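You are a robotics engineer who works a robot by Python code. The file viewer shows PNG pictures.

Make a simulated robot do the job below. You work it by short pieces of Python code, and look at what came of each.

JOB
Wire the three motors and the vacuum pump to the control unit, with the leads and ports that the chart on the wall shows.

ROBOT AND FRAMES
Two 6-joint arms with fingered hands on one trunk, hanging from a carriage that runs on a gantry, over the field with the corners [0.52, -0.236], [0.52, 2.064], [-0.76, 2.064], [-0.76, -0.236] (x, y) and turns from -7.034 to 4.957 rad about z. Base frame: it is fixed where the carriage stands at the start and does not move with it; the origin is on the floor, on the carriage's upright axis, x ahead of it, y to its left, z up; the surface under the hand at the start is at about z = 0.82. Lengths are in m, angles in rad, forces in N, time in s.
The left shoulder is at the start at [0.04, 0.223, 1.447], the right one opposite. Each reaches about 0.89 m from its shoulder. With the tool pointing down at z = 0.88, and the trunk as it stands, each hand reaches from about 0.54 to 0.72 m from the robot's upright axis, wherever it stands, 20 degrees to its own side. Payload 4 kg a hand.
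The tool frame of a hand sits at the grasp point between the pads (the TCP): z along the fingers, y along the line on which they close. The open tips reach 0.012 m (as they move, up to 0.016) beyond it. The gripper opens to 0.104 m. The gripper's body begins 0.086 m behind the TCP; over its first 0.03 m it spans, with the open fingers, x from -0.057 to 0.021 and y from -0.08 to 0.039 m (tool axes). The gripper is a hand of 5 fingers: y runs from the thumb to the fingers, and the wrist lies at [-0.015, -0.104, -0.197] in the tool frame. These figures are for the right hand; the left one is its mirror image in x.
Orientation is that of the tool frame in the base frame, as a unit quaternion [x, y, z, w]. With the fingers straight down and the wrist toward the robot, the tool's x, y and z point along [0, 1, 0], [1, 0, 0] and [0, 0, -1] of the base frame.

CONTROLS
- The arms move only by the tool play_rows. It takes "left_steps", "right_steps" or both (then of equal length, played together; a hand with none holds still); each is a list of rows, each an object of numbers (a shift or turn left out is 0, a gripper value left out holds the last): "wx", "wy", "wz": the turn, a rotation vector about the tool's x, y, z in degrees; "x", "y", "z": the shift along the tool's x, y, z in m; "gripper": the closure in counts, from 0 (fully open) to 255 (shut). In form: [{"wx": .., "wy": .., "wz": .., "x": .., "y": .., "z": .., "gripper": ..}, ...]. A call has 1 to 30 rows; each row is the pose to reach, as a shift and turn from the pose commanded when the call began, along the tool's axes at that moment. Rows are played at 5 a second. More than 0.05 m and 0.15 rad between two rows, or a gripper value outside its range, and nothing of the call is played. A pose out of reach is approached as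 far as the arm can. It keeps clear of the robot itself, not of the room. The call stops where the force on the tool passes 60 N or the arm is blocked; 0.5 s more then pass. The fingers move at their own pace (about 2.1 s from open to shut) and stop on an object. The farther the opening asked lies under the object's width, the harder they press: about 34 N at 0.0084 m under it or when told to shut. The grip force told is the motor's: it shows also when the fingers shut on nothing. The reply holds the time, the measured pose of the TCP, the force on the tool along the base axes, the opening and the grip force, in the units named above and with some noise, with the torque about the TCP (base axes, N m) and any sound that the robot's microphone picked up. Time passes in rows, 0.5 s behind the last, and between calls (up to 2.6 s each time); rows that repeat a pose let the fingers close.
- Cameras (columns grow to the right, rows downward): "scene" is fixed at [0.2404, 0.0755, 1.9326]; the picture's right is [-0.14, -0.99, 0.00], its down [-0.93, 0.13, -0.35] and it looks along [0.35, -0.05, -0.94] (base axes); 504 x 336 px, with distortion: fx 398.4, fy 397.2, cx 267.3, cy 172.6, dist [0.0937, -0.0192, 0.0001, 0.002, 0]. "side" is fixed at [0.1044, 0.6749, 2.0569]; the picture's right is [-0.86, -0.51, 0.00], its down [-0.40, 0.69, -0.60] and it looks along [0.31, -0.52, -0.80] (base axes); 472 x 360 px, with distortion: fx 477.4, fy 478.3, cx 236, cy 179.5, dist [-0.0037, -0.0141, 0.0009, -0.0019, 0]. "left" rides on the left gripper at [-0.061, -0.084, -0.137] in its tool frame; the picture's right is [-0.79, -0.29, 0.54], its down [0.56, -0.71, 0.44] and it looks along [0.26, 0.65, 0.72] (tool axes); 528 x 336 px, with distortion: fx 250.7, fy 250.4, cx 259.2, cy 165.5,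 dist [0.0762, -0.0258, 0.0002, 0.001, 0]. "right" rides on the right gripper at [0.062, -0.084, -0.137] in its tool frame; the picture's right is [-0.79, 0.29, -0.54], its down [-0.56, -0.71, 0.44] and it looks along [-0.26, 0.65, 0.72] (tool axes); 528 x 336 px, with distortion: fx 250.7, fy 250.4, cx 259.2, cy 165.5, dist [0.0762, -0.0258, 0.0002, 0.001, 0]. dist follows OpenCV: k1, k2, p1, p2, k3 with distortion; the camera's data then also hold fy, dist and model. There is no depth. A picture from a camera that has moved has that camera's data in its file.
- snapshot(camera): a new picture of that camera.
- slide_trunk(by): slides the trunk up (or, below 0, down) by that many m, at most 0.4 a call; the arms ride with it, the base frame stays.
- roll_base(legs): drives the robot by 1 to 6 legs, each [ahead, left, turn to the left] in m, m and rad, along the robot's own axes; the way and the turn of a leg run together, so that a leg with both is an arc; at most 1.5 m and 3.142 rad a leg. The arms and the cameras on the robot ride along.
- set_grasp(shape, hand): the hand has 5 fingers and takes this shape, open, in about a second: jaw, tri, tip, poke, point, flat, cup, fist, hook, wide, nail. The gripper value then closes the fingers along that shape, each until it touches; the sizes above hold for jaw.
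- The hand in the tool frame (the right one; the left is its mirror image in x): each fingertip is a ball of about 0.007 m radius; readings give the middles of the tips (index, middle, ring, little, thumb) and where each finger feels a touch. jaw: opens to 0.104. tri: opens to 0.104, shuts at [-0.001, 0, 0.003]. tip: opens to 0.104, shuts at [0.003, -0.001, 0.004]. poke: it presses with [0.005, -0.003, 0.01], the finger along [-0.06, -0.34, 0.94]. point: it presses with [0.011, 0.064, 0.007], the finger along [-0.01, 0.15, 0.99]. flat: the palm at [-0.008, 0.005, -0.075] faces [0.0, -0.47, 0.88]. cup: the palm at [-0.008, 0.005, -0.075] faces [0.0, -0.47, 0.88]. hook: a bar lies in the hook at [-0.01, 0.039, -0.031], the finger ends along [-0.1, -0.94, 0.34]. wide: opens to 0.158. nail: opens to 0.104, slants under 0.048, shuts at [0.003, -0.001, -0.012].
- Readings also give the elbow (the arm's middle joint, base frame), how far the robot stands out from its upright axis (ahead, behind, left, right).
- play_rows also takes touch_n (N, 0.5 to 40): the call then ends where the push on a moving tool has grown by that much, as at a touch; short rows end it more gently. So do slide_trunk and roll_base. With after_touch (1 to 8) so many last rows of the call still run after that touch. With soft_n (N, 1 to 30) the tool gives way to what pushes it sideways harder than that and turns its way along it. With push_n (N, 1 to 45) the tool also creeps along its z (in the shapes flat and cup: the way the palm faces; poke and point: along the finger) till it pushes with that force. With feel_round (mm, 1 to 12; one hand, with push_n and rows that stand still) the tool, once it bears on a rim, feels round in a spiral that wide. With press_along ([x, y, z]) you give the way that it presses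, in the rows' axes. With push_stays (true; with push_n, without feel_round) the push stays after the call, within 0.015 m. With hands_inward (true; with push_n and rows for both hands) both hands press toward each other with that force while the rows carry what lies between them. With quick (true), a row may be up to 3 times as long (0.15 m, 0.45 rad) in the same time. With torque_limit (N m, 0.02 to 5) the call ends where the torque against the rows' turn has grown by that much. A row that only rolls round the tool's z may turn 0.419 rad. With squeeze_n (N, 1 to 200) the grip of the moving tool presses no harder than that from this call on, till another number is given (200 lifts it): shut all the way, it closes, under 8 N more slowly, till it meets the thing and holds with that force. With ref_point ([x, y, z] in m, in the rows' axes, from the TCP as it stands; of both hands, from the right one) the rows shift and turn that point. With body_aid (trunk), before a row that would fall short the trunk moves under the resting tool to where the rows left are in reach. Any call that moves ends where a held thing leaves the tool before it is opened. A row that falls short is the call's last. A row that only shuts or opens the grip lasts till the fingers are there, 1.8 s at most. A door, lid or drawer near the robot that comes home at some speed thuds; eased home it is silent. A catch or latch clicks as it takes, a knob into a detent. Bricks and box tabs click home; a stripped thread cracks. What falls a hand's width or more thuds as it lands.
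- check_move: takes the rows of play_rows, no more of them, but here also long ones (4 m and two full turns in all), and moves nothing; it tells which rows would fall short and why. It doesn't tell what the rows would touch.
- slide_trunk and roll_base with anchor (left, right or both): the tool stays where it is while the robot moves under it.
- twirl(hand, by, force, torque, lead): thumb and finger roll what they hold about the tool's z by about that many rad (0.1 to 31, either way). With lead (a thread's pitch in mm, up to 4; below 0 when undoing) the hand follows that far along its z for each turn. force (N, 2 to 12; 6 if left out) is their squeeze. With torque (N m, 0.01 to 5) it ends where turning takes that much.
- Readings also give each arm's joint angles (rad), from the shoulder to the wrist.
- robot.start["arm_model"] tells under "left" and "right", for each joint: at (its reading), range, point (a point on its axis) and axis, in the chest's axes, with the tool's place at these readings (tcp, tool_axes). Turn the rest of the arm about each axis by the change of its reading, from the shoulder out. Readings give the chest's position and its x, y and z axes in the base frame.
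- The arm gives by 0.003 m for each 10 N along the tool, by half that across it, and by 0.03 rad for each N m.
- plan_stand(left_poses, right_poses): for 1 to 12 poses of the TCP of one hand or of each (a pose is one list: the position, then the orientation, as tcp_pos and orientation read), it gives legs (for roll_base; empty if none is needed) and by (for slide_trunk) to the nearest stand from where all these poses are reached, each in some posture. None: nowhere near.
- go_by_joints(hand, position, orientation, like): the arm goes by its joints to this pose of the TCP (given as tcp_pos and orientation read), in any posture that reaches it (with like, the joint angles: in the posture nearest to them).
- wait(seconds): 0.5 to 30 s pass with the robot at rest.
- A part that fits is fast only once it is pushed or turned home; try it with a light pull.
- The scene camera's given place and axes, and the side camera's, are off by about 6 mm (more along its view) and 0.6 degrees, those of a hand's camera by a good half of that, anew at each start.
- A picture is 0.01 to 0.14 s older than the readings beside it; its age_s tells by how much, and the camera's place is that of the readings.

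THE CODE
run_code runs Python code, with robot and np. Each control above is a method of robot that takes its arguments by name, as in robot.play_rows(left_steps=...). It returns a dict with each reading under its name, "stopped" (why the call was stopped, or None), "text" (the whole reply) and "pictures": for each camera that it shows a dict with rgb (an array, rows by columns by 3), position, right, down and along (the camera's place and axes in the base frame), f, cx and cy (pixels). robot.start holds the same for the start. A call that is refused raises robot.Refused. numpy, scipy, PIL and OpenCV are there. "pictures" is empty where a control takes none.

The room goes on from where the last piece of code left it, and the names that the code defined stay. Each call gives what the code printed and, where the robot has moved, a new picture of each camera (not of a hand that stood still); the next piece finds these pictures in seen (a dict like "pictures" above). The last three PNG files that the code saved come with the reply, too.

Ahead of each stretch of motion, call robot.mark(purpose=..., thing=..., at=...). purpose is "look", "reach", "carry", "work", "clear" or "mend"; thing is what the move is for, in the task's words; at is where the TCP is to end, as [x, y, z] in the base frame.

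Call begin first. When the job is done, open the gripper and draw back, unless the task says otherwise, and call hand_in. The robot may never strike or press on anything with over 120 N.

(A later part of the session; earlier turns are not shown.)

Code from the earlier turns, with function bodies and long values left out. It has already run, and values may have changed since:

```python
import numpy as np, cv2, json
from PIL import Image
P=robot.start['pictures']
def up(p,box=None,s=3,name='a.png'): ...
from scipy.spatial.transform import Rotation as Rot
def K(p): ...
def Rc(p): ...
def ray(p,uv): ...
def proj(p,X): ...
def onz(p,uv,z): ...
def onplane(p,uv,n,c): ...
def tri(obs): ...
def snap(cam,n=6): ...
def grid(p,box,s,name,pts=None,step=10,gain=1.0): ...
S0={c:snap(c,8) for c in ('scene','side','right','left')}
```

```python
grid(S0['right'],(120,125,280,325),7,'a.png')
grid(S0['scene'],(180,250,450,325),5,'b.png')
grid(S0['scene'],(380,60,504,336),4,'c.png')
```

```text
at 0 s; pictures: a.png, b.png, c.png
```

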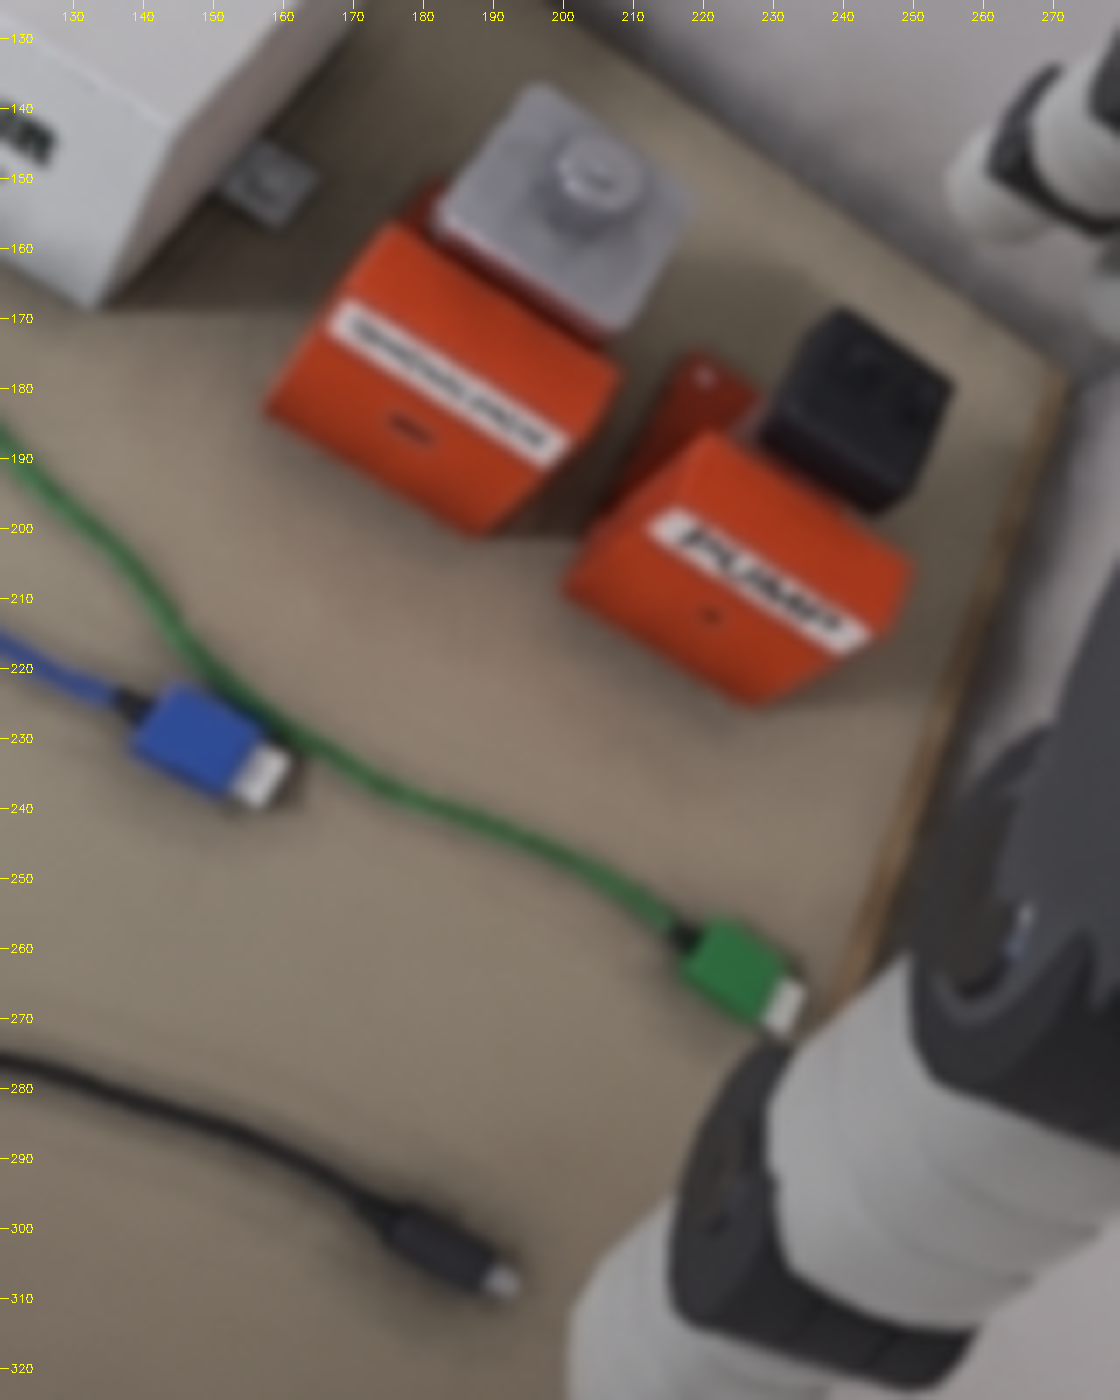

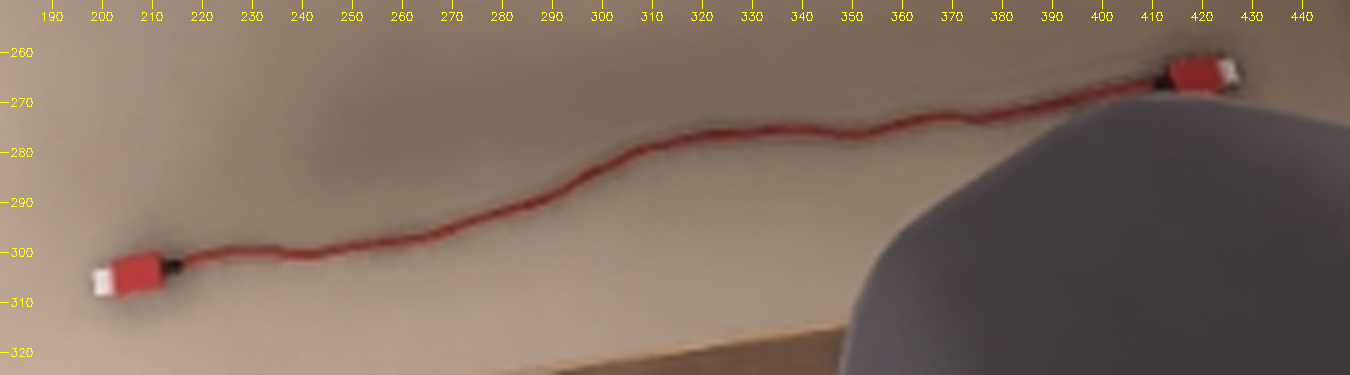

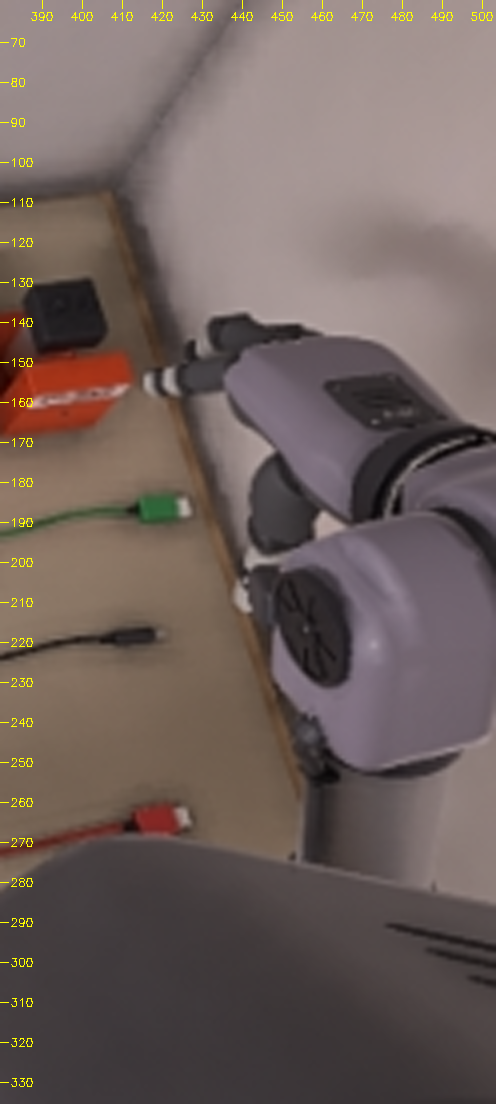

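```python
from scipy.optimize import least_squares
def Z(box,s,X,Y): return (box[0]+(X+.5)/s-.5, box[1]+(Y+.5)/s-.5)
O={}
def add(cam,box,s,d):
    for k,v in d.items(): O.setdefault(k,{})[cam]=Z(box,s,*v)
add('scene',(150,115),8,dict(shB=(259,399),shE=(555,357),pB=(310,613),pE=(592,576),p1=(935,528),p2=(1077,508),cTBL=(779,147),cBFL=(836,577),blL=(137,900),blLm=(85,907),grL=(578,678),grLm=(527,682),bBL=(232,659),bBR=(430,634)))
add('scene',(290,100),8,dict(p3=(99,609),pA=(240,589),cTFR=(369,513),cBFR=(325,612),shS=(587,324),pS=(574,545),pP=(849,505),blR=(613,797),blRm=(663,792),grR=(1037,697),grRm=(1088,694),bkR=(990,953),bkRm=(1043,948),tc=(942,62),scr=(682,329)))
add('scene',(180,250),5,dict(rdR=(1193,75),rdRm=(1228,71)))
add('side',(200,85),8,dict(shS=(250,279),pS=(360,436),pP=(477,293),p3=(141,719),p2=(68,812),pA=(207,635),grR=(680,317),grRm=(700,293),blR=(541,570),blRm=(560,541),bkR=(818,462),rdR=(1070,612),rdRm=(1086,582),tc=(218,58)))
add('side',(130,165),8,dict(p1=(555,267),cTBL=(201,100),cBFL=(508,390),shE=(225,330),pE=(371,505),grL=(420,608),grLm=(390,645),blL=(290,1042),blLm=(260,1083)))
add('right',(0,10),7,dict(p1=(168,572),p2=(405,716),p3=(625,850),pA=(830,976),cTBL=(457,45),cBFR=(935,1117),cTFR=(1015,938),cBFL=(22,578)))
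add('right',(120,125),7,dict(shS=(598,175),pS=(410,430),pP=(711,615),blR=(197,742),blRm=(262,777),grR=(733,970),grRm=(783,1005),bkR=(440,1252),bkRm=(502,1281),scr=(704,375)))
add('left',(380,40),5,dict(shB=(328,219),pB=(537,569),bBL=(367,720),bBR=(683,557),blL=(525,1120),blLm=(435,1160)))
names=[k for k in O if len(O[k])>1]; cams=['scene','side','right','left']
def adj(p,d):
    q=dict(p); R=Rot.from_rotvec(d[3:6]).as_matrix()@Rc(p); q['position']=np.array(p['position'])+d[:3]
    q['right'],q['down'],q['along']=R.T; return q
X0=np.array([tri([(S0[c],uv) for c,uv in O[k].items()])[0] for k in names])
sig={'scene':(.005,.007),'side':(.005,.007),'right':(.002,.004),'left':(.002,.004)}
def res(x):
    r=[]; C={c:adj(S0[c],x[6*i:6*i+6]) for i,c in enumerate(cams)}; X=x[24:].reshape(-1,3)
    for i,c in enumerate(cams): r+=list(x[6*i:6*i+3]/sig[c][0])+list(x[6*i+3:6*i+6]/sig[c][1])
    for j,k in enumerate(names):
        for c,uv in O[k].items(): r+=list((proj(C[c],X[j])-uv)/0.35)
    return np.array(r)
s=least_squares(res,np.r_[np.zeros(24),X0.ravel()],loss='soft_l1',x_scale=0.01)
D0={c:s.x[6*i:6*i+6] for i,c in enumerate(cams)}
C0={c:adj(S0[c],D0[c]) for c in cams}; W=dict(zip(names,s.x[24:].reshape(-1,3)))
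for c in cams: print(c,D0[c])
for k in names: print(k,W[k],{c:np.round(proj(C0[c],W[k])-uv,1).tolist() for c,uv in O[k].items()})
for nm,uv in dict(bkL=Z((150,115),8,485,1001),bkLm=Z((150,115),8,430,1007),rdL=Z((180,250),5,137,274),rdLm=Z((180,250),5,103,282)).items():
    W[nm]=onz(C0['scene'],uv,0.828); print(nm,W[nm])
```

```text
scene [ 0.0015 -0.0016  0.0031 -0.0043 -0.0079 -0.0149]
side [ 0.0012 -0.001  -0.0011  0.0018  0.0005 -0.004 ]
right [ 0.0015 -0.0001  0.0002 -0.0007 -0.0038  0.0006]
left [-0.0028  0.0005 -0.0005  0.0014  0.0024 -0.0009]
shB [0.68   0.237  0.9316] {'scene': [-0.1, -0.2], 'left': [0.1, 0.1]}
shE [0.6763 0.1358 0.9381] {'scene': [0.0, 0.1], 'side': [-0.1, -0.1]}
pB [0.6247 0.2371 0.8594] {'scene': [0.0, 0.4], 'left': [-0.0, -0.1]}
pE [0.6219 0.1367 0.8665] {'scene': [0.0, 0.0], 'side': [-0.0, -0.0]}
p1 [0.6218 0.0142 0.8653] {'scene': [-0.1, -0.0], 'side': [0.1, -0.0], 'right': [0.0, 0.0]}
p2 [ 0.6217 -0.0374  0.8652] {'scene': [-0.0, -0.0], 'side': [0.1, 0.0], 'right': [0.0, -0.0]}
cTBL [0.7508 0.0501 0.9249] {'scene': [-0.1, -0.1], 'side': [0.1, -0.0], 'right': [0.0, 0.0]}
cBFL [0.6221 0.0505 0.8265] {'scene': [0.1, -0.0], 'side': [0.2, 0.2], 'right': [0.1, -0.1]}
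blL [0.5401 0.3092 0.8307] {'scene': [0.1, -0.2], 'side': [0.0, -0.1], 'left': [-0.0, 0.1]}
blLm [0.5398 0.3272 0.8321] {'scene': [-0.0, -0.1], 'side': [-0.1, 0.1], 'left': [0.0, -0.0]}
grL [0.5963 0.1482 0.8318] {'scene': [-0.0, -0.0], 'side': [0.0, 0.0]}
grLm [0.5973 0.1665 0.8319] {'scene': [0.0, 0.1], 'side': [-0.1, -0.0]}
bBL [0.6255 0.2721 0.8219] {'scene': [0.0, 0.2], 'left': [-0.0, -0.1]}
bBR [0.6263 0.2008 0.8181] {'scene': [-0.0, -0.1], 'left': [0.0, 0.0]}
p3 [ 0.6208 -0.0893  0.8661] {'scene': [0.2, -0.1], 'side': [-0.0, 0.1], 'right': [-0.0, -0.0]}
pA [ 0.6216 -0.1408  0.8634] {'scene': [0.1, -0.1], 'side': [-0.0, 0.0], 'right': [-0.0, 0.0]}
cTFR [ 0.6198 -0.1768  0.9276] {'scene': [0.1, -0.2], 'right': [-0.1, 0.0]}
cBFR [ 0.6208 -0.177   0.8278] {'scene': [0.0, -0.1], 'right': [-0.1, 0.0]}
shS [ 0.6733 -0.2623  0.936 ] {'scene': [-0.2, 0.2], 'side': [-0.2, -0.9], 'right': [0.0, 0.1]}
pS [ 0.6193 -0.2618  0.866 ] {'scene': [0.1, -0.1], 'side': [0.1, 0.3], 'right': [-0.0, -0.1]}
pP [ 0.6194 -0.3615  0.8647] {'scene': [-0.1, 0.1], 'side': [-0.2, -0.3], 'right': [-0.0, 0.1]}
blR [ 0.5334 -0.263   0.831 ] {'scene': [0.1, 0.1], 'side': [-0.1, 0.0], 'right': [-0.0, -0.0]}
blRm [ 0.5334 -0.2813  0.8306] {'scene': [0.1, -0.1], 'side': [0.1, 0.1], 'right': [-0.0, -0.0]}
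grR [ 0.5474 -0.4201  0.8334] {'scene': [-0.0, 0.1], 'side': [0.0, 0.0], 'right': [0.1, -0.0]}
grRm [ 0.5463 -0.4387  0.8322] {'scene': [-0.1, 0.0], 'side': [0.1, 0.1], 'right': [0.1, -0.1]}
bkR [ 0.4586 -0.378   0.8293] {'scene': [-0.1, 0.2], 'side': [0.3, 0.0], 'right': [0.1, -0.1]}
bkRm [ 0.4559 -0.3902  0.8449] {'scene': [-0.1, -0.2], 'right': [-0.0, 0.1]}
tc [ 0.8063 -0.4576  0.8354] {'scene': [-0.0, -0.1], 'side': [0.1, 0.1]}
scr [ 0.712  -0.3336  0.8299] {'scene': [0.0, -0.0], 'right': [-0.0, 0.0]}
rdR [ 0.3341 -0.3535  0.8312] {'scene': [0.1, 0.2], 'side': [-0.4, -0.1]}
rdRm [ 0.334  -0.3725  0.8307] {'scene': [0.0, 0.1], 'side': [-0.1, -0.0]}
bkL [0.4856 0.1935 0.828 ]
bkLm [0.4865 0.2125 0.828 ]
rdL [0.3181 0.2183 0.828 ]
rdLm [0.317  0.2361 0.828 ]
at 0 s; pictures: none, as the robot has not moved
```

```python
grid(S0['side'],(180,0,472,300),4,'a.png',step=20)
grid(S0['right'],(200,0,528,200),4,'b.png',step=20)
for z in (0.832,0.836):
    c=[onz(C0['left'],Z((380,40),5,*q),z) for q in [(423,1110),(548,1050),(628,1132),(495,1192),(388,1138),(433,1120),(481,1182),(437,1200)]]
    print(z,np.array(c)[:,:2].round(4).tolist())
AM=robot.start['arm_model']
def fk(h,q,full=False):
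    m=AM[h]; T=np.eye(4); pts=[]
    for i in range(7):
        a=np.array(m['axis'][i],float); p=np.array(m['point'][i],float)
        pts.append(T[:3,:3]@p+T[:3,3])
        if np.linalg.norm(a)<.5: continue
        R=Rot.from_rotvec(a/np.linalg.norm(a)*(q[i]-m['at'][i])).as_matrix()
        Ti=np.eye(4);Ti[:3,:3]=R;Ti[:3,3]=p-R@p; T=T@Ti
    R0=np.array(m['tool_axes']).T
    u,s,vt=np.linalg.svd(R0); R0=u@vt
    out=(T[:3,:3]@np.array(m['tcp'])+T[:3,3],T[:3,:3]@R0)
    return out+(np.array(pts),) if full else out
IDX=[0,1,3,4,5,6]
def chestT(st): return np.array([st[0],st[1],st[3]]),Rot.from_euler('z',st[2]).as_matrix()
def ik(h,pos,R,st,q0=None):
    c,Rb=chestT(st); pl=Rb.T@(np.array(pos)-c); Rl=Rb.T@R
    rng=np.array(AM[h]['range'])[IDX]
    q0=np.array(AM[h]['at'] if q0 is None else q0,float)
    def f(x):
        q=np.zeros(7);q[IDX]=x; p,Rr=fk(h,q); return np.r_[p-pl,0.2*Rot.from_matrix(Rr@Rl.T).as_rotvec()]
    s=least_squares(f,np.clip(q0[IDX],rng[:,0]+1e-3,rng[:,1]-1e-3),bounds=(rng[:,0],rng[:,1]),max_nfev=60)
    q=np.zeros(7);q[IDX]=s.x; pts=fk(h,q,True)[2]@Rb.T+c
    return q,np.linalg.norm(s.fun),pts
def toolR(h,yaw,tilt=0.):
    # plug points along world heading yaw (deg), on the index side; tilt leans the fingers toward the plug's tip
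    a=np.radians(yaw);t=np.radians(tilt); d=np.array([np.cos(a),np.sin(a),0]); dn=np.array([0,0,-1.])
    z=np.cos(t)*dn+np.sin(t)*d; f=np.cos(t)*d-np.sin(t)*dn
    x=f if h=='right' else -f
    return np.stack([x,np.cross(z,x),z],1)
print(np.linalg.norm(np.diff(np.array(AM['right']['point']),axis=0),axis=1))
print(robot.start['text'])
```

```text
0.832 [[0.5483, 0.3226], [0.5491, 0.2971], [0.532, 0.2971], [0.5314, 0.3226], [0.5463, 0.3314], [0.546, 0.3224], [0.5337, 0.3233], [0.5337, 0.3319]]
0.836 [[0.5478, 0.3231], [0.5486, 0.2979], [0.5317, 0.2979], [0.5311, 0.3231], [0.5458, 0.3318], [0.5456, 0.3229], [0.5333, 0.3238], [0.5334, 0.3323]]
[0.0707 0.1032 0.2429 0.1034 0.2192 0.0551]
clock: 0.0
left_tcp_pos: [0.5924, 0.4251, 1.0518]
left_orientation: [0.707, 0.707, 0.0, 0.0]
left_ft_force: [0.4, 0.4, 0.0]
left_moment: [0.03, 0.0, -0.01]
left_width: 0.104
left_finger_force: 0.1
left_shape: jaw
left_fingertips: [[-0.0105, 0.0573, 0.003], [0.01, 0.0593, 0.0028], [0.0312, 0.0591, -0.0003], [0.0553, 0.055, -0.0177], [-0.0003, -0.0593, 0.002]]
left_joint angles: [0.398, 0.408, 0.0, 1.529, 0.414, -1.285, -0.017]
left_elbow: [0.1907, 0.3595, 1.1667]
right_tcp_pos: [0.461, -0.2991, 1.1735]
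right_orientation: [0.707, 0.707, 0.0, 0.0]
right_ft_force: [-0.4, 0.5, 0.7]
right_moment: [-0.02, 0.02, -0.02]
right_width: 0.1035
right_finger_force: 0.1
right_shape: jaw
right_fingertips: [[0.011, 0.0573, 0.0038], [-0.0099, 0.0585, 0.0036], [-0.0309, 0.0583, 0.0002], [-0.0546, 0.055, -0.0183], [0.0001, -0.0585, 0.0025]]
right_joint angles: [0.255, 0.187, 0.0, 2.306, 0.183, -1.904, 0.133]
right_elbow: [0.155, -0.2851, 1.1275]
trunk travel left (down, up): [-0.7, 0.1]
robot x, y, heading: [0.001, 0.0017, -0.003]
stands out: [0.668, 0.094, 0.487, 0.362]
chest position: [0.0004, -0.0005, 1.4467]
chest axes: [[1.0, 0.0, 0.0], [0.0, 1.0, 0.0], [0.0, 0.0, 1.0]]
at 0 s; pictures: a.png, b.png
```

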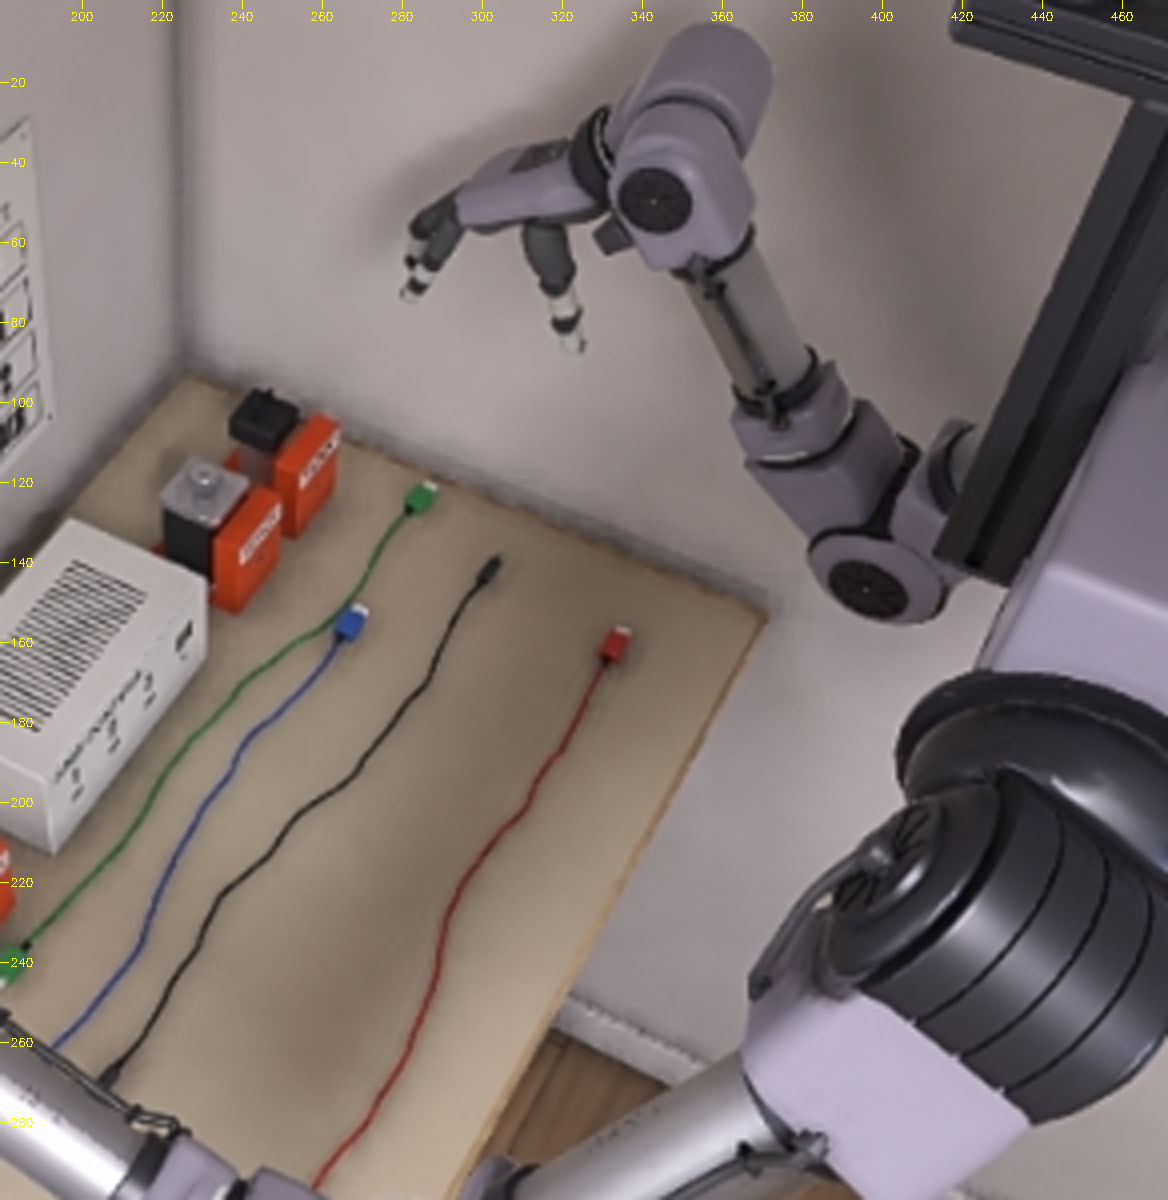

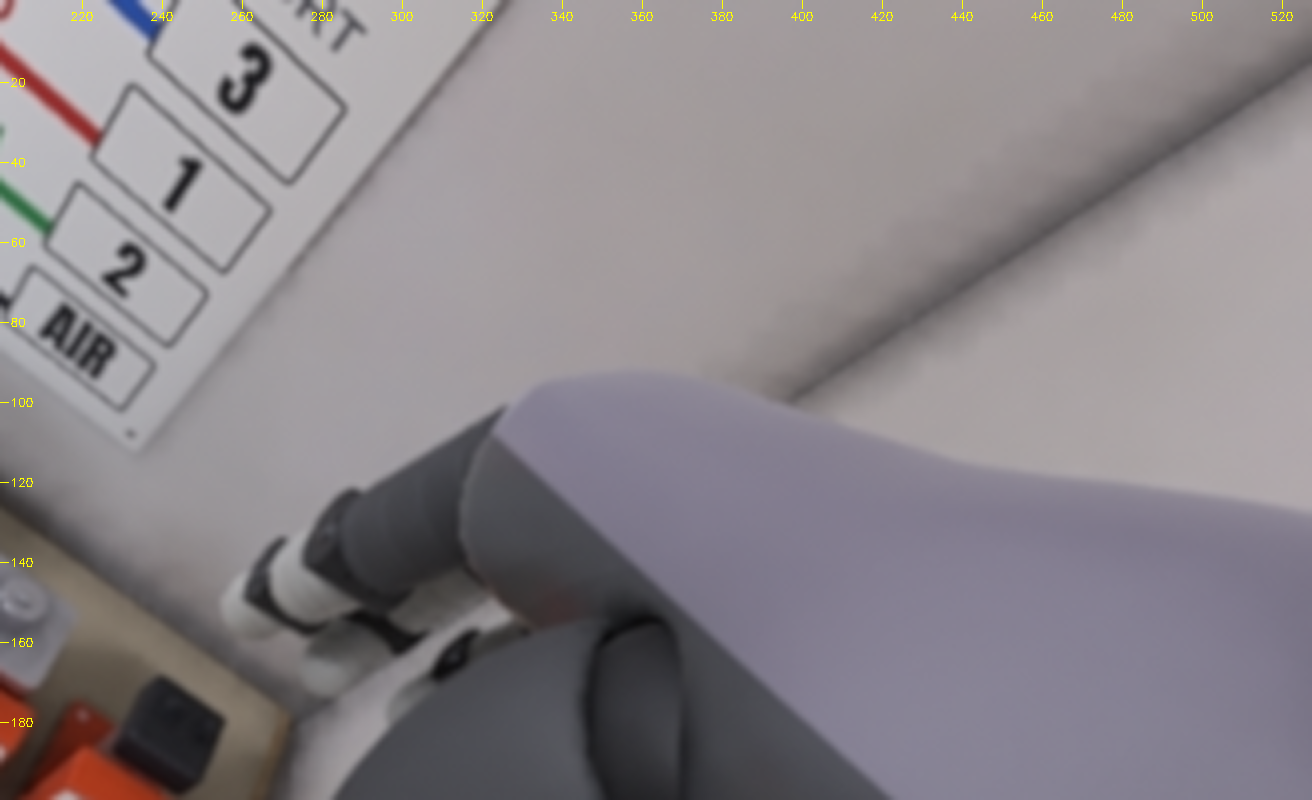

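```python
L=[(C0['side'],Z((180,0),4,176,50)),(C0['side'],Z((180,0),4,185,330)),(C0['right'],Z((200,0),4,1300,68)),(C0['right'],Z((200,0),4,800,394)),(C0['scene'],Z((380,60),4,232,10)),(C0['scene'],Z((380,60),4,130,168))]
A=[];b=[]
for p,uv in L:
    o,d=ray(p,uv); n=np.array([-d[1],d[0]]);n/=np.linalg.norm(n);A.append(n);b.append(n@o[:2])
cw=np.linalg.lstsq(np.array(A),np.array(b),rcond=None)[0];print('corner',cw,np.array(A)@cw-b)
print('table front right',onz(C0['side'],Z((180,0),4,768,616),0.824), 'skirting',onz(C0['side'],Z((180,0),4,600,1050),0.0))
print('box top',tri([(C0['scene'],Z((150,115),8,178,527)),(C0['left'],Z((380,40),5,273,493))]))
print('pump top',onplane(C0['side'],Z((200,85),8,378,100),[1,0,0],0.675))
picks=dict(grR=(W['grR'],-92),blR=(W['blR'],-90),bkR=(W['bkR'],-95),rdR=(W['rdR'],-90))
ins=dict(p2=W['p2'],p3=W['p3'],pP=W['pP'],pS=W['pS'])
for st in [(0,0,0,1.447),(0.1,0,0,1.5),(0.1,0.05,-0.35,1.447),(0.15,0.1,-0.6,1.447),(0.25,0.15,-0.9,1.447)]:
    print('stand',st)
    for k,p in ins.items():
        q,e,pts=ik('right',p+[-0.025,0,0],toolR('right',0,15),st,[0.5,0.1,0,1.2,0,-1,-1.5]);print('  ',k,q.round(2),round(e,4),'elbow',pts[3].round(2),'wrist',pts[5].round(2))
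        q0=q
    for k,(p,yaw) in picks.items():
        q,e,pts=ik('right',p,toolR('right',yaw,15),st,q0);print('  ',k,q.round(2),round(e,4),'elbow',pts[3].round(2),'wrist',pts[5].round(2))
```

```text
corner [ 0.8269 -0.4815] [-0.0002  0.0017  0.0011  0.0004 -0.0025 -0.0003]
table front right [ 0.2353 -0.4554  0.824 ] skirting [ 0.2548 -0.4667  0.    ]
box top (array([0.6489, 0.2725, 0.9021]), [array([-0.02, -0.04]), array([0.1 , 0.08])])
pump top [ 0.675  -0.372   0.9408]
stand (0, 0, 0, 1.447)
   p2 [ 0.77 -0.4   0.    0.03 -1.09 -1.02  2.57] 0.0448 elbow [ 0.28 -0.09  1.24] wrist [0.51 0.01 1.06]
   p3 [ 0.78 -0.4   0.    0.03 -1.11 -1.13  2.59] 0.0123 elbow [ 0.28 -0.09  1.24] wrist [0.52 0.01 1.06]
   pP [ 0.53 -0.02  0.    0.61 -0.79 -1.05  2.04] 0.0 elbow [ 0.24 -0.22  1.17] wrist [ 0.53 -0.26  1.05]
   pS [ 0.54 -0.17  0.    0.58 -0.93 -1.13  2.16] 0.0 elbow [ 0.24 -0.16  1.17] wrist [ 0.53 -0.16  1.05]
   grR [ 0.83  0.13  0.    0.21 -0.13 -1.44  3.  ] 0.0782 elbow [ 0.31 -0.27  1.24] wrist [ 0.56 -0.37  1.07]
   blR [ 0.77 -0.07  0.    0.34 -0.16 -1.59  3.  ] 0.0861 elbow [ 0.3  -0.2   1.22] wrist [ 0.57 -0.24  1.06]
   bkR [ 0.72  0.1   0.    0.32 -0.08 -1.63  3.  ] 0.0572 elbow [ 0.29 -0.26  1.21] wrist [ 0.54 -0.35  1.04]
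   rdR [ 0.19  0.02  0.    1.14 -0.24 -1.96  3.  ] 0.0389 elbow [ 0.13 -0.23  1.11] wrist [ 0.43 -0.29  1.03]
stand (0.1, 0, 0, 1.5)
   p2 [ 0.58 -0.4   0.    0.03 -1.29 -1.    2.77] 0.0481 elbow [ 0.34 -0.09  1.25] wrist [0.53 0.02 1.03]
   p3 [ 0.48 -0.4   0.    0.28 -1.23 -1.14  2.61] 0.0173 elbow [ 0.31 -0.09  1.23] wrist [0.54 0.01 1.04]
   pP [ 0.21 -0.02  0.    0.92 -0.8  -1.04  2.05] 0.0 elbow [ 0.24 -0.22  1.17] wrist [ 0.53 -0.26  1.05]
   pS [ 0.22 -0.19  0.    0.88 -0.98 -1.1   2.16] 0.0 elbow [ 0.24 -0.16  1.18] wrist [ 0.53 -0.16  1.05]
   grR [ 0.69  0.14  0.    0.23 -0.09 -1.42  3.  ] 0.0557 elbow [ 0.38 -0.27  1.26] wrist [ 0.6  -0.38  1.06]
   blR [ 0.53 -0.07  0.    0.53 -0.17 -1.63  3.  ] 0.0757 elbow [ 0.34 -0.2   1.22] wrist [ 0.6  -0.24  1.05]
   bkR [ 0.46  0.11  0.    0.55 -0.05 -1.66  3.  ] 0.0551 elbow [ 0.32 -0.26  1.21] wrist [ 0.56 -0.35  1.03]
   rdR [-0.05  0.03  0.    1.25 -0.21 -1.84  3.  ] 0.0458 elbow [ 0.15 -0.23  1.15] wrist [ 0.43 -0.3   1.03]
stand (0.1, 0.05, -0.35, 1.447)
   p2 [ 0.49 -0.4   0.    0.03 -1.96 -0.67  3.  ] 0.1205 elbow [ 0.27 -0.11  1.18] wrist [ 0.48 -0.03  0.96]
   p3 [ 0.54 -0.4   0.    0.03 -1.75 -0.77  2.83] 0.0959 elbow [ 0.29 -0.11  1.19] wrist [ 0.5  -0.05  0.97]
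   pP [ 0.46 -0.21  0.    0.7  -0.96 -0.95  1.86] 0.0 elbow [ 0.25 -0.17  1.16] wrist [ 0.53 -0.26  1.05]
   pS [ 0.38 -0.37  0.    0.74 -1.14 -1.02  1.97] 0.0 elbow [ 0.24 -0.11  1.16] wrist [ 0.53 -0.16  1.05]
   grR [ 0.83 -0.1   0.    0.21 -0.38 -1.41  3.  ] 0.0697 elbow [ 0.33 -0.23  1.24] wrist [ 0.57 -0.35  1.07]
   blR [ 0.65 -0.3   0.    0.46 -0.46 -1.62  3.  ] 0.0646 elbow [ 0.3  -0.15  1.2 ] wrist [ 0.58 -0.22  1.06]
   bkR [ 0.63 -0.12  0.    0.48 -0.38 -1.65  3.  ] 0.0361 elbow [ 0.29 -0.21  1.19] wrist [ 0.54 -0.33  1.04]
   rdR [ 0.21 -0.15  0.    1.04 -0.54 -1.83  2.97] 0.0 elbow [ 0.17 -0.16  1.12] wrist [ 0.44 -0.29  1.02]
stand (0.15, 0.1, -0.6, 1.447)
   p2 [ 0.44 -0.4   0.    0.03 -2.22 -0.53  3.  ] 0.135 elbow [ 0.27 -0.09  1.17] wrist [ 0.47 -0.04  0.94]
   p3 [ 0.46 -0.4   0.    0.03 -2.17 -0.66  3.  ] 0.1122 elbow [ 0.27 -0.09  1.18] wrist [ 0.48 -0.05  0.95]
   pP [ 0.53 -0.29  0.    0.53 -1.06 -0.81  1.81] 0.0 elbow [ 0.27 -0.13  1.18] wrist [ 0.53 -0.26  1.05]
   pS [ 0.4  -0.4   0.    0.62 -1.22 -0.82  1.9 ] 0.0221 elbow [ 0.26 -0.08  1.17] wrist [ 0.52 -0.18  1.04]
   grR [ 0.85 -0.23  0.    0.12 -0.56 -1.29  3.  ] 0.0828 elbow [ 0.33 -0.2   1.25] wrist [ 0.55 -0.33  1.07]
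   blR [ 0.68 -0.4   0.    0.31 -0.61 -1.5   3.  ] 0.0588 elbow [ 0.32 -0.12  1.22] wrist [ 0.57 -0.21  1.06]
   bkR [ 0.72 -0.22  0.    0.26 -0.54 -1.49  3.  ] 0.036 elbow [ 0.3  -0.18  1.22] wrist [ 0.53 -0.32  1.04]
   rdR [ 0.3  -0.21  0.    0.88 -0.69 -1.7   2.84] 0.0 elbow [ 0.2  -0.12  1.13] wrist [ 0.44 -0.29  1.02]
stand (0.25, 0.15, -0.9, 1.447)
   p2 [-0.2  -0.4   0.    1.26  2.86  0.36 -2.47] 0.121 elbow [0.19 0.09 1.13] wrist [ 0.43 -0.04  0.97]
   p3 [-0.14 -0.4   0.    1.36  2.86  0.56 -2.48] 0.0938 elbow [0.2  0.08 1.13] wrist [ 0.45 -0.08  1.01]
   pP [ 0.48 -0.38  0.    0.58 -1.08 -0.67  1.57] 0.0 elbow [ 0.31 -0.08  1.18] wrist [ 0.53 -0.26  1.05]
   pS [ 0.25 -0.4   0.    0.67 -1.52 -0.48  1.94] 0.053 elbow [ 0.27 -0.02  1.15] wrist [ 0.5  -0.17  1.  ]
   grR [ 0.84 -0.34  0.    0.05 -0.76 -1.19  2.96] 0.0843 elbow [ 0.35 -0.15  1.25] wrist [ 0.55 -0.31  1.07]
   blR [ 0.78 -0.4   0.    0.03 -0.63 -1.29  2.95] 0.0729 elbow [ 0.36 -0.13  1.24] wrist [ 0.56 -0.26  1.04]
   bkR [ 0.78 -0.32  0.    0.07 -0.74 -1.34  3.  ] 0.0333 elbow [ 0.34 -0.15  1.24] wrist [ 0.53 -0.3   1.04]
   rdR [ 0.32 -0.26  0.    0.8  -0.85 -1.55  2.66] 0.0 elbow [ 0.25 -0.07  1.14] wrist [ 0.44 -0.29  1.02]
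at 0 s; pictures: none, as the robot has not moved
```

```python
def rodr(a,t):
    Kx=np.array([[0,-a[2],a[1]],[a[2],0,-a[0]],[-a[1],a[0],0]]); 
    return np.eye(3)+np.sin(t)[:,None,None]*Kx+(1-np.cos(t))[:,None,None]*(Kx@Kx)
def fkv(h,Q):
    m=AM[h];N=len(Q);R=np.tile(np.eye(3),(N,1,1));t=np.zeros((N,3));Ps=[];As=[]
    for j,i in enumerate(IDX):
        a=np.array(m['axis'][i],float);a/=np.linalg.norm(a);p=np.array(m['point'][i],float)
        Ps.append(R@p+t);As.append(R@a)
        Ri=rodr(a,Q[:,j]-m['at'][i]); ti=p-Ri@p
        t=np.einsum('nij,nj->ni',R,ti)+t;R=R@Ri
    R0=np.array(m['tool_axes']).T;u,s,vt=np.linalg.svd(R0)
    return R@np.array(m['tcp'])+t,R@(u@vt),np.stack(Ps,1),np.stack(As,1)
def ikv(h,pos,R,ST,Q0,it=40):
    ST=np.atleast_2d(ST);N=len(ST);Rb=rodr(np.array([0,0,1.]),ST[:,2]);c=ST[:,[0,1,3]]
    pl=np.einsum('nji,nj->ni',Rb,np.array(pos)-c);Rl=np.transpose(Rb,(0,2,1))@R
    rng=np.array(AM[h]['range'])[IDX];Q=np.broadcast_to(Q0,(N,6)).astype(float).copy()
    for k in range(it):
        p,Rr,Ps,As=fkv(h,Q)
        e=np.c_[pl-p,0.2*Rot.from_matrix(Rl@np.transpose(Rr,(0,2,1))).as_rotvec()]
        J=np.concatenate([np.cross(As,p[:,None]-Ps),0.2*As],2)
        dq=np.linalg.solve(J@np.transpose(J,(0,2,1))+2e-4*np.eye(6),(J@e[:,:,None]))[:,:,0]
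        dq*=np.minimum(1,0.4/np.maximum(1e-9,np.abs(dq).max(1)))[:,None]
        Q=np.clip(Q+dq,rng[:,0],rng[:,1])
    Pw=np.einsum('nij,nkj->nki',Rb,Ps)+c[:,None]
    marg=np.minimum(Q-rng[:,0],rng[:,1]-Q)
    return Q,np.linalg.norm(e,axis=1),marg,Pw
def score(h,pos,R,ST,Q0):
    Q,e,m,Pw=ikv(h,pos,R,ST,Q0)
    m=m.copy();m[:,2]=np.minimum(m[:,2],(Q[:,2]-0.3)*0.7)
    s=np.minimum(m.min(1),np.abs(Q[:,4])*0.7-0.1)
    wall=np.minimum((Pw[:,:,1]+0.4815).min(1),(0.827-Pw[:,:,0]).min(1))
    s=np.minimum(s,(wall-0.08)*5)
    return np.where(e<2e-3,s,-1),Q
G=np.array([[x,y,a,z] for x in np.arange(0,0.46,.075) for y in np.arange(-0.15,0.7,.075) for a in np.arange(-1.5,0.91,.2) for z in (1.447,)])
# the other shoulder must keep off the walls too
def shOK(G):
    ok=np.ones(len(G),bool)
    for sg in (1,-1):
        p=G[:,:2]+np.c_[0.04*np.cos(G[:,2])-sg*0.3*np.sin(G[:,2]),0.04*np.sin(G[:,2])+sg*0.3*np.cos(G[:,2])]
        ok&=(p[:,1]>-0.42)&(p[:,0]<0.75)
    return ok
G=G[shOK(G)];print(len(G))
PK=dict(grR=-92,blR=-90,bkR=-95,rdR=-90,grL=88,blL=90,bkL=88,rdL=93)
SC={}
import time;t0=time.time()
for h in ('right','left'):
    sg=1 if h=='right' else -1
    for k in ['p1','p2','p3','pA','pS','pP','pE','pB']:
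        SC[h,k]=score(h,W[k]+[-0.025,0,0],toolR(h,0,20),G,[0.4,0.1,1.0,-0.7*sg*sg,-1,1.9])
    for k,yaw in PK.items():
        nat=(k[-1]=='L')==(h=='right')
        SC[h,k]=score(h,W[k],toolR(h,yaw,20),G,[0.4,0.1,1.0,-0.3,-1.2,0.3 if nat else 2.7])
print(time.time()-t0)
for h in ('right','left'):
    for a,b in [('grR','p2'),('blR','p3'),('bkR','pP'),('bkR','pA'),('rdR','pS'),('grL','pE'),('blL','pB'),('bkL','pA'),('rdL','p1')]:
        s=np.minimum(SC[h,a][0],SC[h,b][0]);i=s.argmax();j=SC[h,a][0].argmax()
        print(h,a,b,'both',round(s[i],2),G[i],'| pick only',round(SC[h,a][0][j],2),G[j],SC[h,a][1][j].round(2))
```

```text
1045
16.106593370437622
right grR p2 both 0.18 [ 0.45   0.3   -0.3    1.447] | pick only 0.23 [ 0.45   0.15  -0.7    1.447] [ 0.36 -0.05  0.79 -0.66 -1.56  2.77]
right blR p3 both 0.25 [ 0.45   0.375 -0.5    1.447] | pick only 0.28 [ 0.45   0.3   -0.7    1.447] [ 0.28 -0.05  0.89 -0.68 -1.56  2.73]
right bkR pP both 0.29 [ 0.45   0.225 -0.7    1.447] | pick only 0.29 [ 0.45   0.225 -0.7    1.447] [ 0.24  0.1   0.94 -0.53 -1.56  2.72]
right bkR pA both 0.24 [ 0.45   0.3   -0.5    1.447] | pick only 0.29 [ 0.45   0.225 -0.7    1.447] [ 0.24  0.1   0.94 -0.53 -1.56  2.72]
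right rdR pS both 0.42 [ 0.45   0.3   -0.7    1.447] | pick only 0.5 [ 0.45   0.225 -0.9    1.447] [ 0.06  0.1   1.16 -0.61 -1.44  2.5 ]
right grL pE both 0.54 [ 0.3    0.675 -0.3    1.447] | pick only 0.67 [ 0.45   0.6   -0.7    1.447] [ 0.01  0.27  1.44  0.96 -1.2  -0.76]
right blL pB both 0.45 [ 0.15   0.675 -0.1    1.447] | pick only 0.65 [ 0.45   0.675 -0.7    1.447] [-0.28  0.25  1.73  0.93 -1.16 -0.73]
right bkL pA both 0.48 [ 0.3    0.45  -0.3    1.447] | pick only 0.73 [ 0.375  0.675 -0.7    1.447] [ 0.01  0.37  1.38  1.09 -1.18 -0.82]
right rdL p1 both 0.44 [ 0.45   0.6   -0.7    1.447] | pick only 0.76 [ 0.225  0.675 -0.7    1.447] [-0.05  0.38  1.46  1.1  -1.22 -0.87]
left grR p2 both 0.25 [ 0.    -0.15  -0.9    1.447] | pick only 0.25 [ 0.    -0.15  -1.1    1.447] [ 0.01  0.08  1.24 -0.52 -0.73  1.51]
left blR p3 both 0.35 [ 0.    -0.15  -0.9    1.447] | pick only 0.56 [ 0.075  0.075 -1.5    1.447] [-0.24  0.16  1.44 -0.61 -0.95  1.98]
left bkR pP both -0.32 [ 0.075 -0.075 -1.1    1.447] | pick only 0.48 [ 0.    -0.075 -1.5    1.447] [-0.36  0.2   1.51 -0.59 -0.87  1.96]
left bkR pA both 0.26 [ 0.    -0.075 -1.1    1.447] | pick only 0.48 [ 0.    -0.075 -1.5    1.447] [-0.36  0.2   1.51 -0.59 -0.87  1.96]
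left rdR pS both 0.13 [ 0.    -0.075 -1.3    1.447] | pick only 0.28 [ 0.     0.15  -1.5    1.447] [ 0.23 -0.12  0.93 -0.93 -0.99  2.09]
left grL pE both -1.0 [ 0.    -0.15  -1.5    1.447] | pick only -1.0 [ 0.    -0.15  -1.5    1.447] [-0.64  0.8   0.49  1.66 -1.37  3.  ]
left blL pB both 0.17 [ 0.45  -0.15   0.5    1.447] | pick only 0.18 [ 0.45  -0.15   0.7    1.447] [ 0.08 -0.22  1.11 -0.83 -1.63  2.76]
left bkL pA both -1.0 [ 0.    -0.15  -1.5    1.447] | pick only 0.11 [ 0.45  -0.15   0.5    1.447] [-0.34 -0.29  1.5  -0.87 -1.63  2.85]
left rdL p1 both -1.0 [ 0.    -0.15  -1.5    1.447] | pick only 0.24 [ 0.45  -0.15   0.7    1.447] [-0.54 -0.1   1.66 -0.72 -1.52  2.77]
at 0 s; pictures: none, as the robot has not moved
```

```python
G=np.array([[x,y,a,z] for x in np.arange(0.27,0.521,.05) for y in np.arange(0.1,0.46,.04) for a in np.arange(-0.9,-0.05,.1) for z in (1.36,1.447,1.53)])
h='right';S=[]
keys=['grR','blR','bkR','rdR','p2','p3','pP','pS']
QQ={}
for k in keys:
    if k in PK: s,q=score(h,W[k],toolR(h,PK[k],20),G,[0.3,0.0,0.9,-0.6,-1.5,2.7])
    else: s,q=score(h,W[k]+[-0.025,0,0],toolR(h,0,20),G,[0.2,0.1,1.0,-0.7,-1,1.6])
    S.append(s);QQ[k]=q
S=np.array(S);m=S.min(0)
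for i in np.argsort(-m)[:14]: print(G[i],S[:,i].round(2))
for x in np.unique(G[:,0]):
    i=np.where(G[:,0]==x,m,-2).argmax();print('x',G[i],S[:,i].round(2))
i=m.argmax()
for k in keys: print(k,QQ[k][i].round(2))
Rn=np.array([[0,1,0],[1,0,0],[0,0,-1.]])
for p in [(0.25,0.3,1.1),(0.15,0.3,1.05),(0.1,0.32,1.05),(0.15,0.35,1.1),(0.2,0.3,1.05),(0.05,0.4,1.1)]:
    q,e,mm,Pw=ikv('left',p,Rn,[0,0,0,1.447],[0,0.2,2.0,0.2,-1.3,0]);print(p,q.round(2),e.round(4),Pw[0,2].round(2),Pw[0,4].round(2))
```

```text
[ 0.52   0.3   -0.5    1.447] [0.17 0.23 0.24 0.17 0.18 0.34 0.33 0.4 ]
[ 0.52  0.34 -0.6   1.36] [0.23 0.16 0.32 0.29 0.12 0.36 0.5  0.57]
[ 0.52  0.38 -0.5   1.36] [0.12 0.16 0.38 0.2  0.35 0.39 0.4  0.49]
[ 0.47  0.34 -0.5   1.36] [0.23 0.11 0.28 0.18 0.1  0.33 0.51 0.6 ]
[ 0.47   0.3   -0.4    1.447] [0.12 0.15 0.17 0.08 0.16 0.31 0.36 0.44]
[ 0.52   0.26  -0.5    1.447] [0.23 0.21 0.19 0.1  0.08 0.22 0.36 0.41]
[ 0.52  0.34 -0.5   1.36] [0.23 0.11 0.29 0.07 0.21 0.35 0.43 0.53]
[ 0.42  0.34 -0.4   1.36] [0.17 0.07 0.25 0.07 0.11 0.34 0.52 0.63]
[ 0.52  0.18 -0.6   1.53] [0.08 0.07 0.11 0.13 0.09 0.16 0.22 0.23]
[ 0.47  0.38 -0.4   1.36] [0.05 0.12 0.3  0.08 0.37 0.41 0.41 0.52]
[ 0.52  0.14 -0.7   1.53] [0.08 0.07 0.13 0.18 0.04 0.09 0.22 0.2 ]
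[ 0.52  0.34 -0.7   1.36] [0.11 0.22 0.38 0.42 0.04 0.26 0.54 0.6 ]
[ 0.52  0.14 -0.6   1.53] [0.09 0.04 0.09 0.1  0.04 0.11 0.23 0.22]
[ 0.52   0.3   -0.4    1.447] [0.23 0.13 0.15 0.03 0.23 0.37 0.3  0.39]
x [ 0.27  0.1  -0.9   1.36] [-1. -1. -1.  0. -1. -1. -1. -1.]
x [ 0.32  0.1  -0.9   1.36] [-0.1  -1.   -1.    0.06 -1.   -1.   -1.   -1.  ]
x [ 0.37   0.26  -0.3    1.447] [0.02 0.07 0.08 0.   0.01 0.16 0.46 0.53]
x [ 0.42  0.34 -0.4   1.36] [0.17 0.07 0.25 0.07 0.11 0.34 0.52 0.63]
x [ 0.47  0.34 -0.5   1.36] [0.23 0.11 0.28 0.18 0.1  0.33 0.51 0.6 ]
x [ 0.52   0.3   -0.5    1.447] [0.17 0.23 0.24 0.17 0.18 0.34 0.33 0.4 ]
grR [ 0.41  0.37  0.55 -0.3  -1.35  2.7 ]
blR [-0.08  0.2   1.31 -0.37 -1.67  2.78]
bkR [ 0.03  0.45  1.02 -0.12 -1.51  2.76]
rdR [-0.4   0.62  1.3   0.06 -1.37  2.84]
p2 [-0.75 -0.22  1.83 -0.92 -0.57  1.65]
p3 [-0.69 -0.07  1.84 -0.74 -0.66  1.62]
pP [-0.31  0.56  1.44 -0.08 -0.62  1.56]
pS [-0.48  0.4   1.67 -0.31 -0.71  1.66]
(0.25, 0.3, 1.1) [[-1.07  1.05  2.51 -0.15 -1.09  1.12]] [0.1067] [-0.1   0.52  1.34] [0.15 0.35 1.25]
(0.15, 0.3, 1.05) [[-1.15  0.53  2.51 -0.3  -0.73  0.72]] [0.0578] [-0.22  0.4   1.3 ] [0.08 0.33 1.22]
(0.1, 0.32, 1.05) [[-1.15  1.35  2.48 -2.31 -1.97  2.11]] [0.5849] [0.02 0.56 1.4 ] [0.08 0.3  1.24]
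(0.15, 0.35, 1.1) [[-1.15  1.19  2.51 -0.74 -1.07  1.62]] [0.119] [-0.16  0.47  1.32] [0.1  0.32 1.25]
(0.2, 0.3, 1.05) [[-1.08  0.46  2.51 -0.08 -0.94  0.5 ]] [0.0695] [-0.22  0.38  1.27] [0.09 0.33 1.21]
(0.05, 0.4, 1.1) [[-1.15  0.93  2.19 -2.28 -1.96  2.5 ]] [0.5094] [-0.13  0.5   1.34] [0.04 0.32 1.15]
at 0 s; pictures: none, as the robot has not moved
```

```python
G=np.array([[x,y,a,z] for x in np.arange(-0.15,0.26,.05) for y in np.arange(-0.23,0.06,.04) for a in np.arange(-1.3,-0.25,.1) for z in (1.3,1.375,1.447)])
G=G[shOK(G)];print(len(G))
h='left';S=[];QL={}
keys=['grR','blR','bkR','rdR','p2','p3','pA','pS','p1']
for k in keys:
    if k in PK: s,q=score(h,W[k],toolR(h,PK[k],20),G,[0.1,0.0,1.2,-0.5,-0.8,1.3])
    else: s,q=score(h,W[k]+[-0.025,0,0],toolR(h,0,20),G,[0.2,0.1,1.0,-0.3,-1.2,2.5])
    S.append(s);QL[k]=q
S=np.array(S)
for sub in ([0,1,4,5],[0,1,2,4,5,6],[0,1,2,3,4,5,6,7]):
    m=S[sub].min(0);print(sub)
    for i in np.argsort(-m)[:6]: print(G[i],S[:,i].round(2))
i=S[[0,1,2,4,5,6]].min(0).argmax()
for k in keys: print(k,QL[k][i].round(2))
G2=np.array([[x,y,a,z] for x in np.arange(0,0.31,.05) for y in np.arange(-0.1,0.75,.05) for a in np.arange(-0.9,0.45,.15) for z in (1.375,)])
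G2=G2[shOK(G2)];h='right';S2={}
for k in ['grL','blL','bkL','rdL','bkR','rdR','pE','pB','p1','pA','pS','pP']:
    if k in PK: S2[k]=score(h,W[k],toolR(h,PK[k],20),G2,[0.3,0.1,1.0,-0.3,-1.2,0.3 if k[-1]=='L' else 2.7])
    else: S2[k]=score(h,W[k]+[-0.025,0,0],toolR(h,0,20),G2,[0.2,0.1,1.0,-0.7,-1,1.6])
for sub in (['grL','blL','pE','pB'],['grL','blL','pE','pB','rdL','p1'],['grL','blL','pE','pB','rdL','p1','bkL','pA'],['bkL','pP'],['bkR','pP'],['rdR','pS'],['bkR','pP','rdR','pS']):
    m=np.min([S2[k][0] for k in sub],0);print(sub)
    for i in np.argsort(-m)[:3]: print('   ',G2[i],np.round([S2[k][0][i] for k in sub],2))
```

```text
1890
[0, 1, 4, 5]
[-0.15  -0.11  -1.     1.375] [ 0.25  0.47  0.48  0.27  0.36  0.34  0.37 -0.15  0.39]
[-0.1   -0.19  -1.     1.447] [0.25 0.3  0.36 0.29 0.34 0.37 0.39 0.18 0.3 ]
[-0.1   -0.07  -0.9    1.375] [ 0.25  0.5   0.29  0.03  0.28  0.29  0.33 -1.    0.29]
[-0.05  -0.15  -1.     1.447] [0.25 0.35 0.37 0.14 0.3  0.34 0.36 0.18 0.24]
[-0.05  -0.19  -1.     1.447] [0.25 0.32 0.37 0.18 0.26 0.31 0.35 0.18 0.19]
[ 0.05  -0.11  -1.     1.447] [ 0.25  0.38  0.16 -1.    0.27  0.26  0.26  0.18  0.21]
[0, 1, 2, 4, 5, 6]
[-0.1   -0.19  -1.     1.447] [0.25 0.3  0.36 0.29 0.34 0.37 0.39 0.18 0.3 ]
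[-0.15  -0.11  -1.     1.375] [ 0.25  0.47  0.48  0.27  0.36  0.34  0.37 -0.15  0.39]
[-0.1   -0.07  -0.9    1.375] [ 0.25  0.5   0.29  0.03  0.28  0.29  0.33 -1.    0.29]
[-0.05  -0.15  -1.     1.447] [0.25 0.35 0.37 0.14 0.3  0.34 0.36 0.18 0.24]
[-0.05  -0.19  -1.     1.447] [0.25 0.32 0.37 0.18 0.26 0.31 0.35 0.18 0.19]
[-0.1   -0.19  -0.9    1.447] [0.25 0.31 0.34 0.23 0.45 0.46 0.45 0.15 0.43]
[0, 1, 2, 3, 4, 5, 6, 7]
[-0.1   -0.15  -1.1    1.447] [0.25 0.31 0.37 0.32 0.24 0.29 0.32 0.18 0.19]
[-0.15  -0.19  -1.2    1.447] [0.25 0.2  0.33 0.42 0.19 0.23 0.28 0.18 0.16]
[-0.1   -0.19  -1.1    1.447] [0.25 0.28 0.36 0.36 0.2  0.25 0.3  0.18 0.14]
[-0.05  -0.19  -1.     1.447] [0.25 0.32 0.37 0.18 0.26 0.31 0.35 0.18 0.19]
[-0.1   -0.07  -1.1    1.375] [0.25 0.52 0.48 0.19 0.21 0.18 0.2  0.18 0.19]
[-0.1   -0.19  -1.     1.447] [0.25 0.3  0.36 0.29 0.34 0.37 0.39 0.18 0.3 ]
grR [ 0.47  0.18  0.87 -0.27 -0.71  1.2 ]
blR [ 0.01  0.41  1.39 -0.04 -0.81  1.26]
bkR [ 0.15  0.12  1.34 -0.28 -0.86  1.17]
rdR [-0.11 -0.13  1.62 -0.59 -0.92  1.28]
p2 [ 0.11  0.59  1.2  -0.07 -1.65  2.52]
p3 [ 0.25  0.49  1.09 -0.19 -1.66  2.5 ]
pA [ 0.4   0.4   0.93 -0.3  -1.63  2.5 ]
pS [ 0.93  0.22  0.08 -0.54 -1.35  2.7 ]
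p1 [-0.04  0.7   1.28  0.07 -1.61  2.57]
['grL', 'blL', 'pE', 'pB']
    [ 0.2    0.7   -0.15   1.375] [0.57 0.52 0.71 0.49]
    [0.1   0.65  0.    1.375] [0.52 0.52 0.72 0.49]
    [0.    0.6   0.15  1.375] [0.47 0.51 0.6  0.53]
['grL', 'blL', 'pE', 'pB', 'rdL', 'p1']
    [0.    0.35  0.45  1.375] [0.4  0.44 0.44 0.32 0.31 0.51]
    [0.    0.5   0.15  1.375] [0.49 0.54 0.53 0.33 0.29 0.58]
    [0.    0.55  0.    1.375] [0.47 0.5  0.47 0.29 0.38 0.37]
['grL', 'blL', 'pE', 'pB', 'rdL', 'p1', 'bkL', 'pA']
    [0.    0.35  0.45  1.375] [0.4  0.44 0.44 0.32 0.31 0.51 0.41 0.71]
    [0.    0.4   0.3   1.375] [0.45 0.43 0.48 0.28 0.35 0.63 0.45 0.61]
    [0.    0.45  0.3   1.375] [0.41 0.52 0.57 0.37 0.25 0.68 0.38 0.52]
['bkL', 'pP']
    [0.05  0.3   0.45  1.375] [0.44 0.43]
    [0.    0.3   0.45  1.375] [0.47 0.42]
    [0.1   0.35  0.3   1.375] [0.44 0.42]
['bkR', 'pP']
    [ 0.3    0.3   -0.45   1.375] [0.25 0.56]
    [ 0.3    0.25  -0.6    1.375] [0.25 0.44]
    [ 0.3    0.35  -0.3    1.375] [0.24 0.53]
['rdR', 'pS']
    [ 0.3    0.4   -0.45   1.375] [0.41 0.58]
    [ 0.3    0.35  -0.6    1.375] [0.38 0.44]
    [ 0.2    0.35  -0.45   1.375] [0.35 0.49]
['bkR', 'pP', 'rdR', 'pS']
    [ 0.3    0.25  -0.6    1.375] [0.25 0.44 0.21 0.24]
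    [ 0.3    0.3   -0.45   1.375] [0.25 0.56 0.2  0.51]
    [ 0.3    0.35  -0.3    1.375] [0.24 0.53 0.16 0.65]
at 0 s; pictures: none, as the robot has not moved
```

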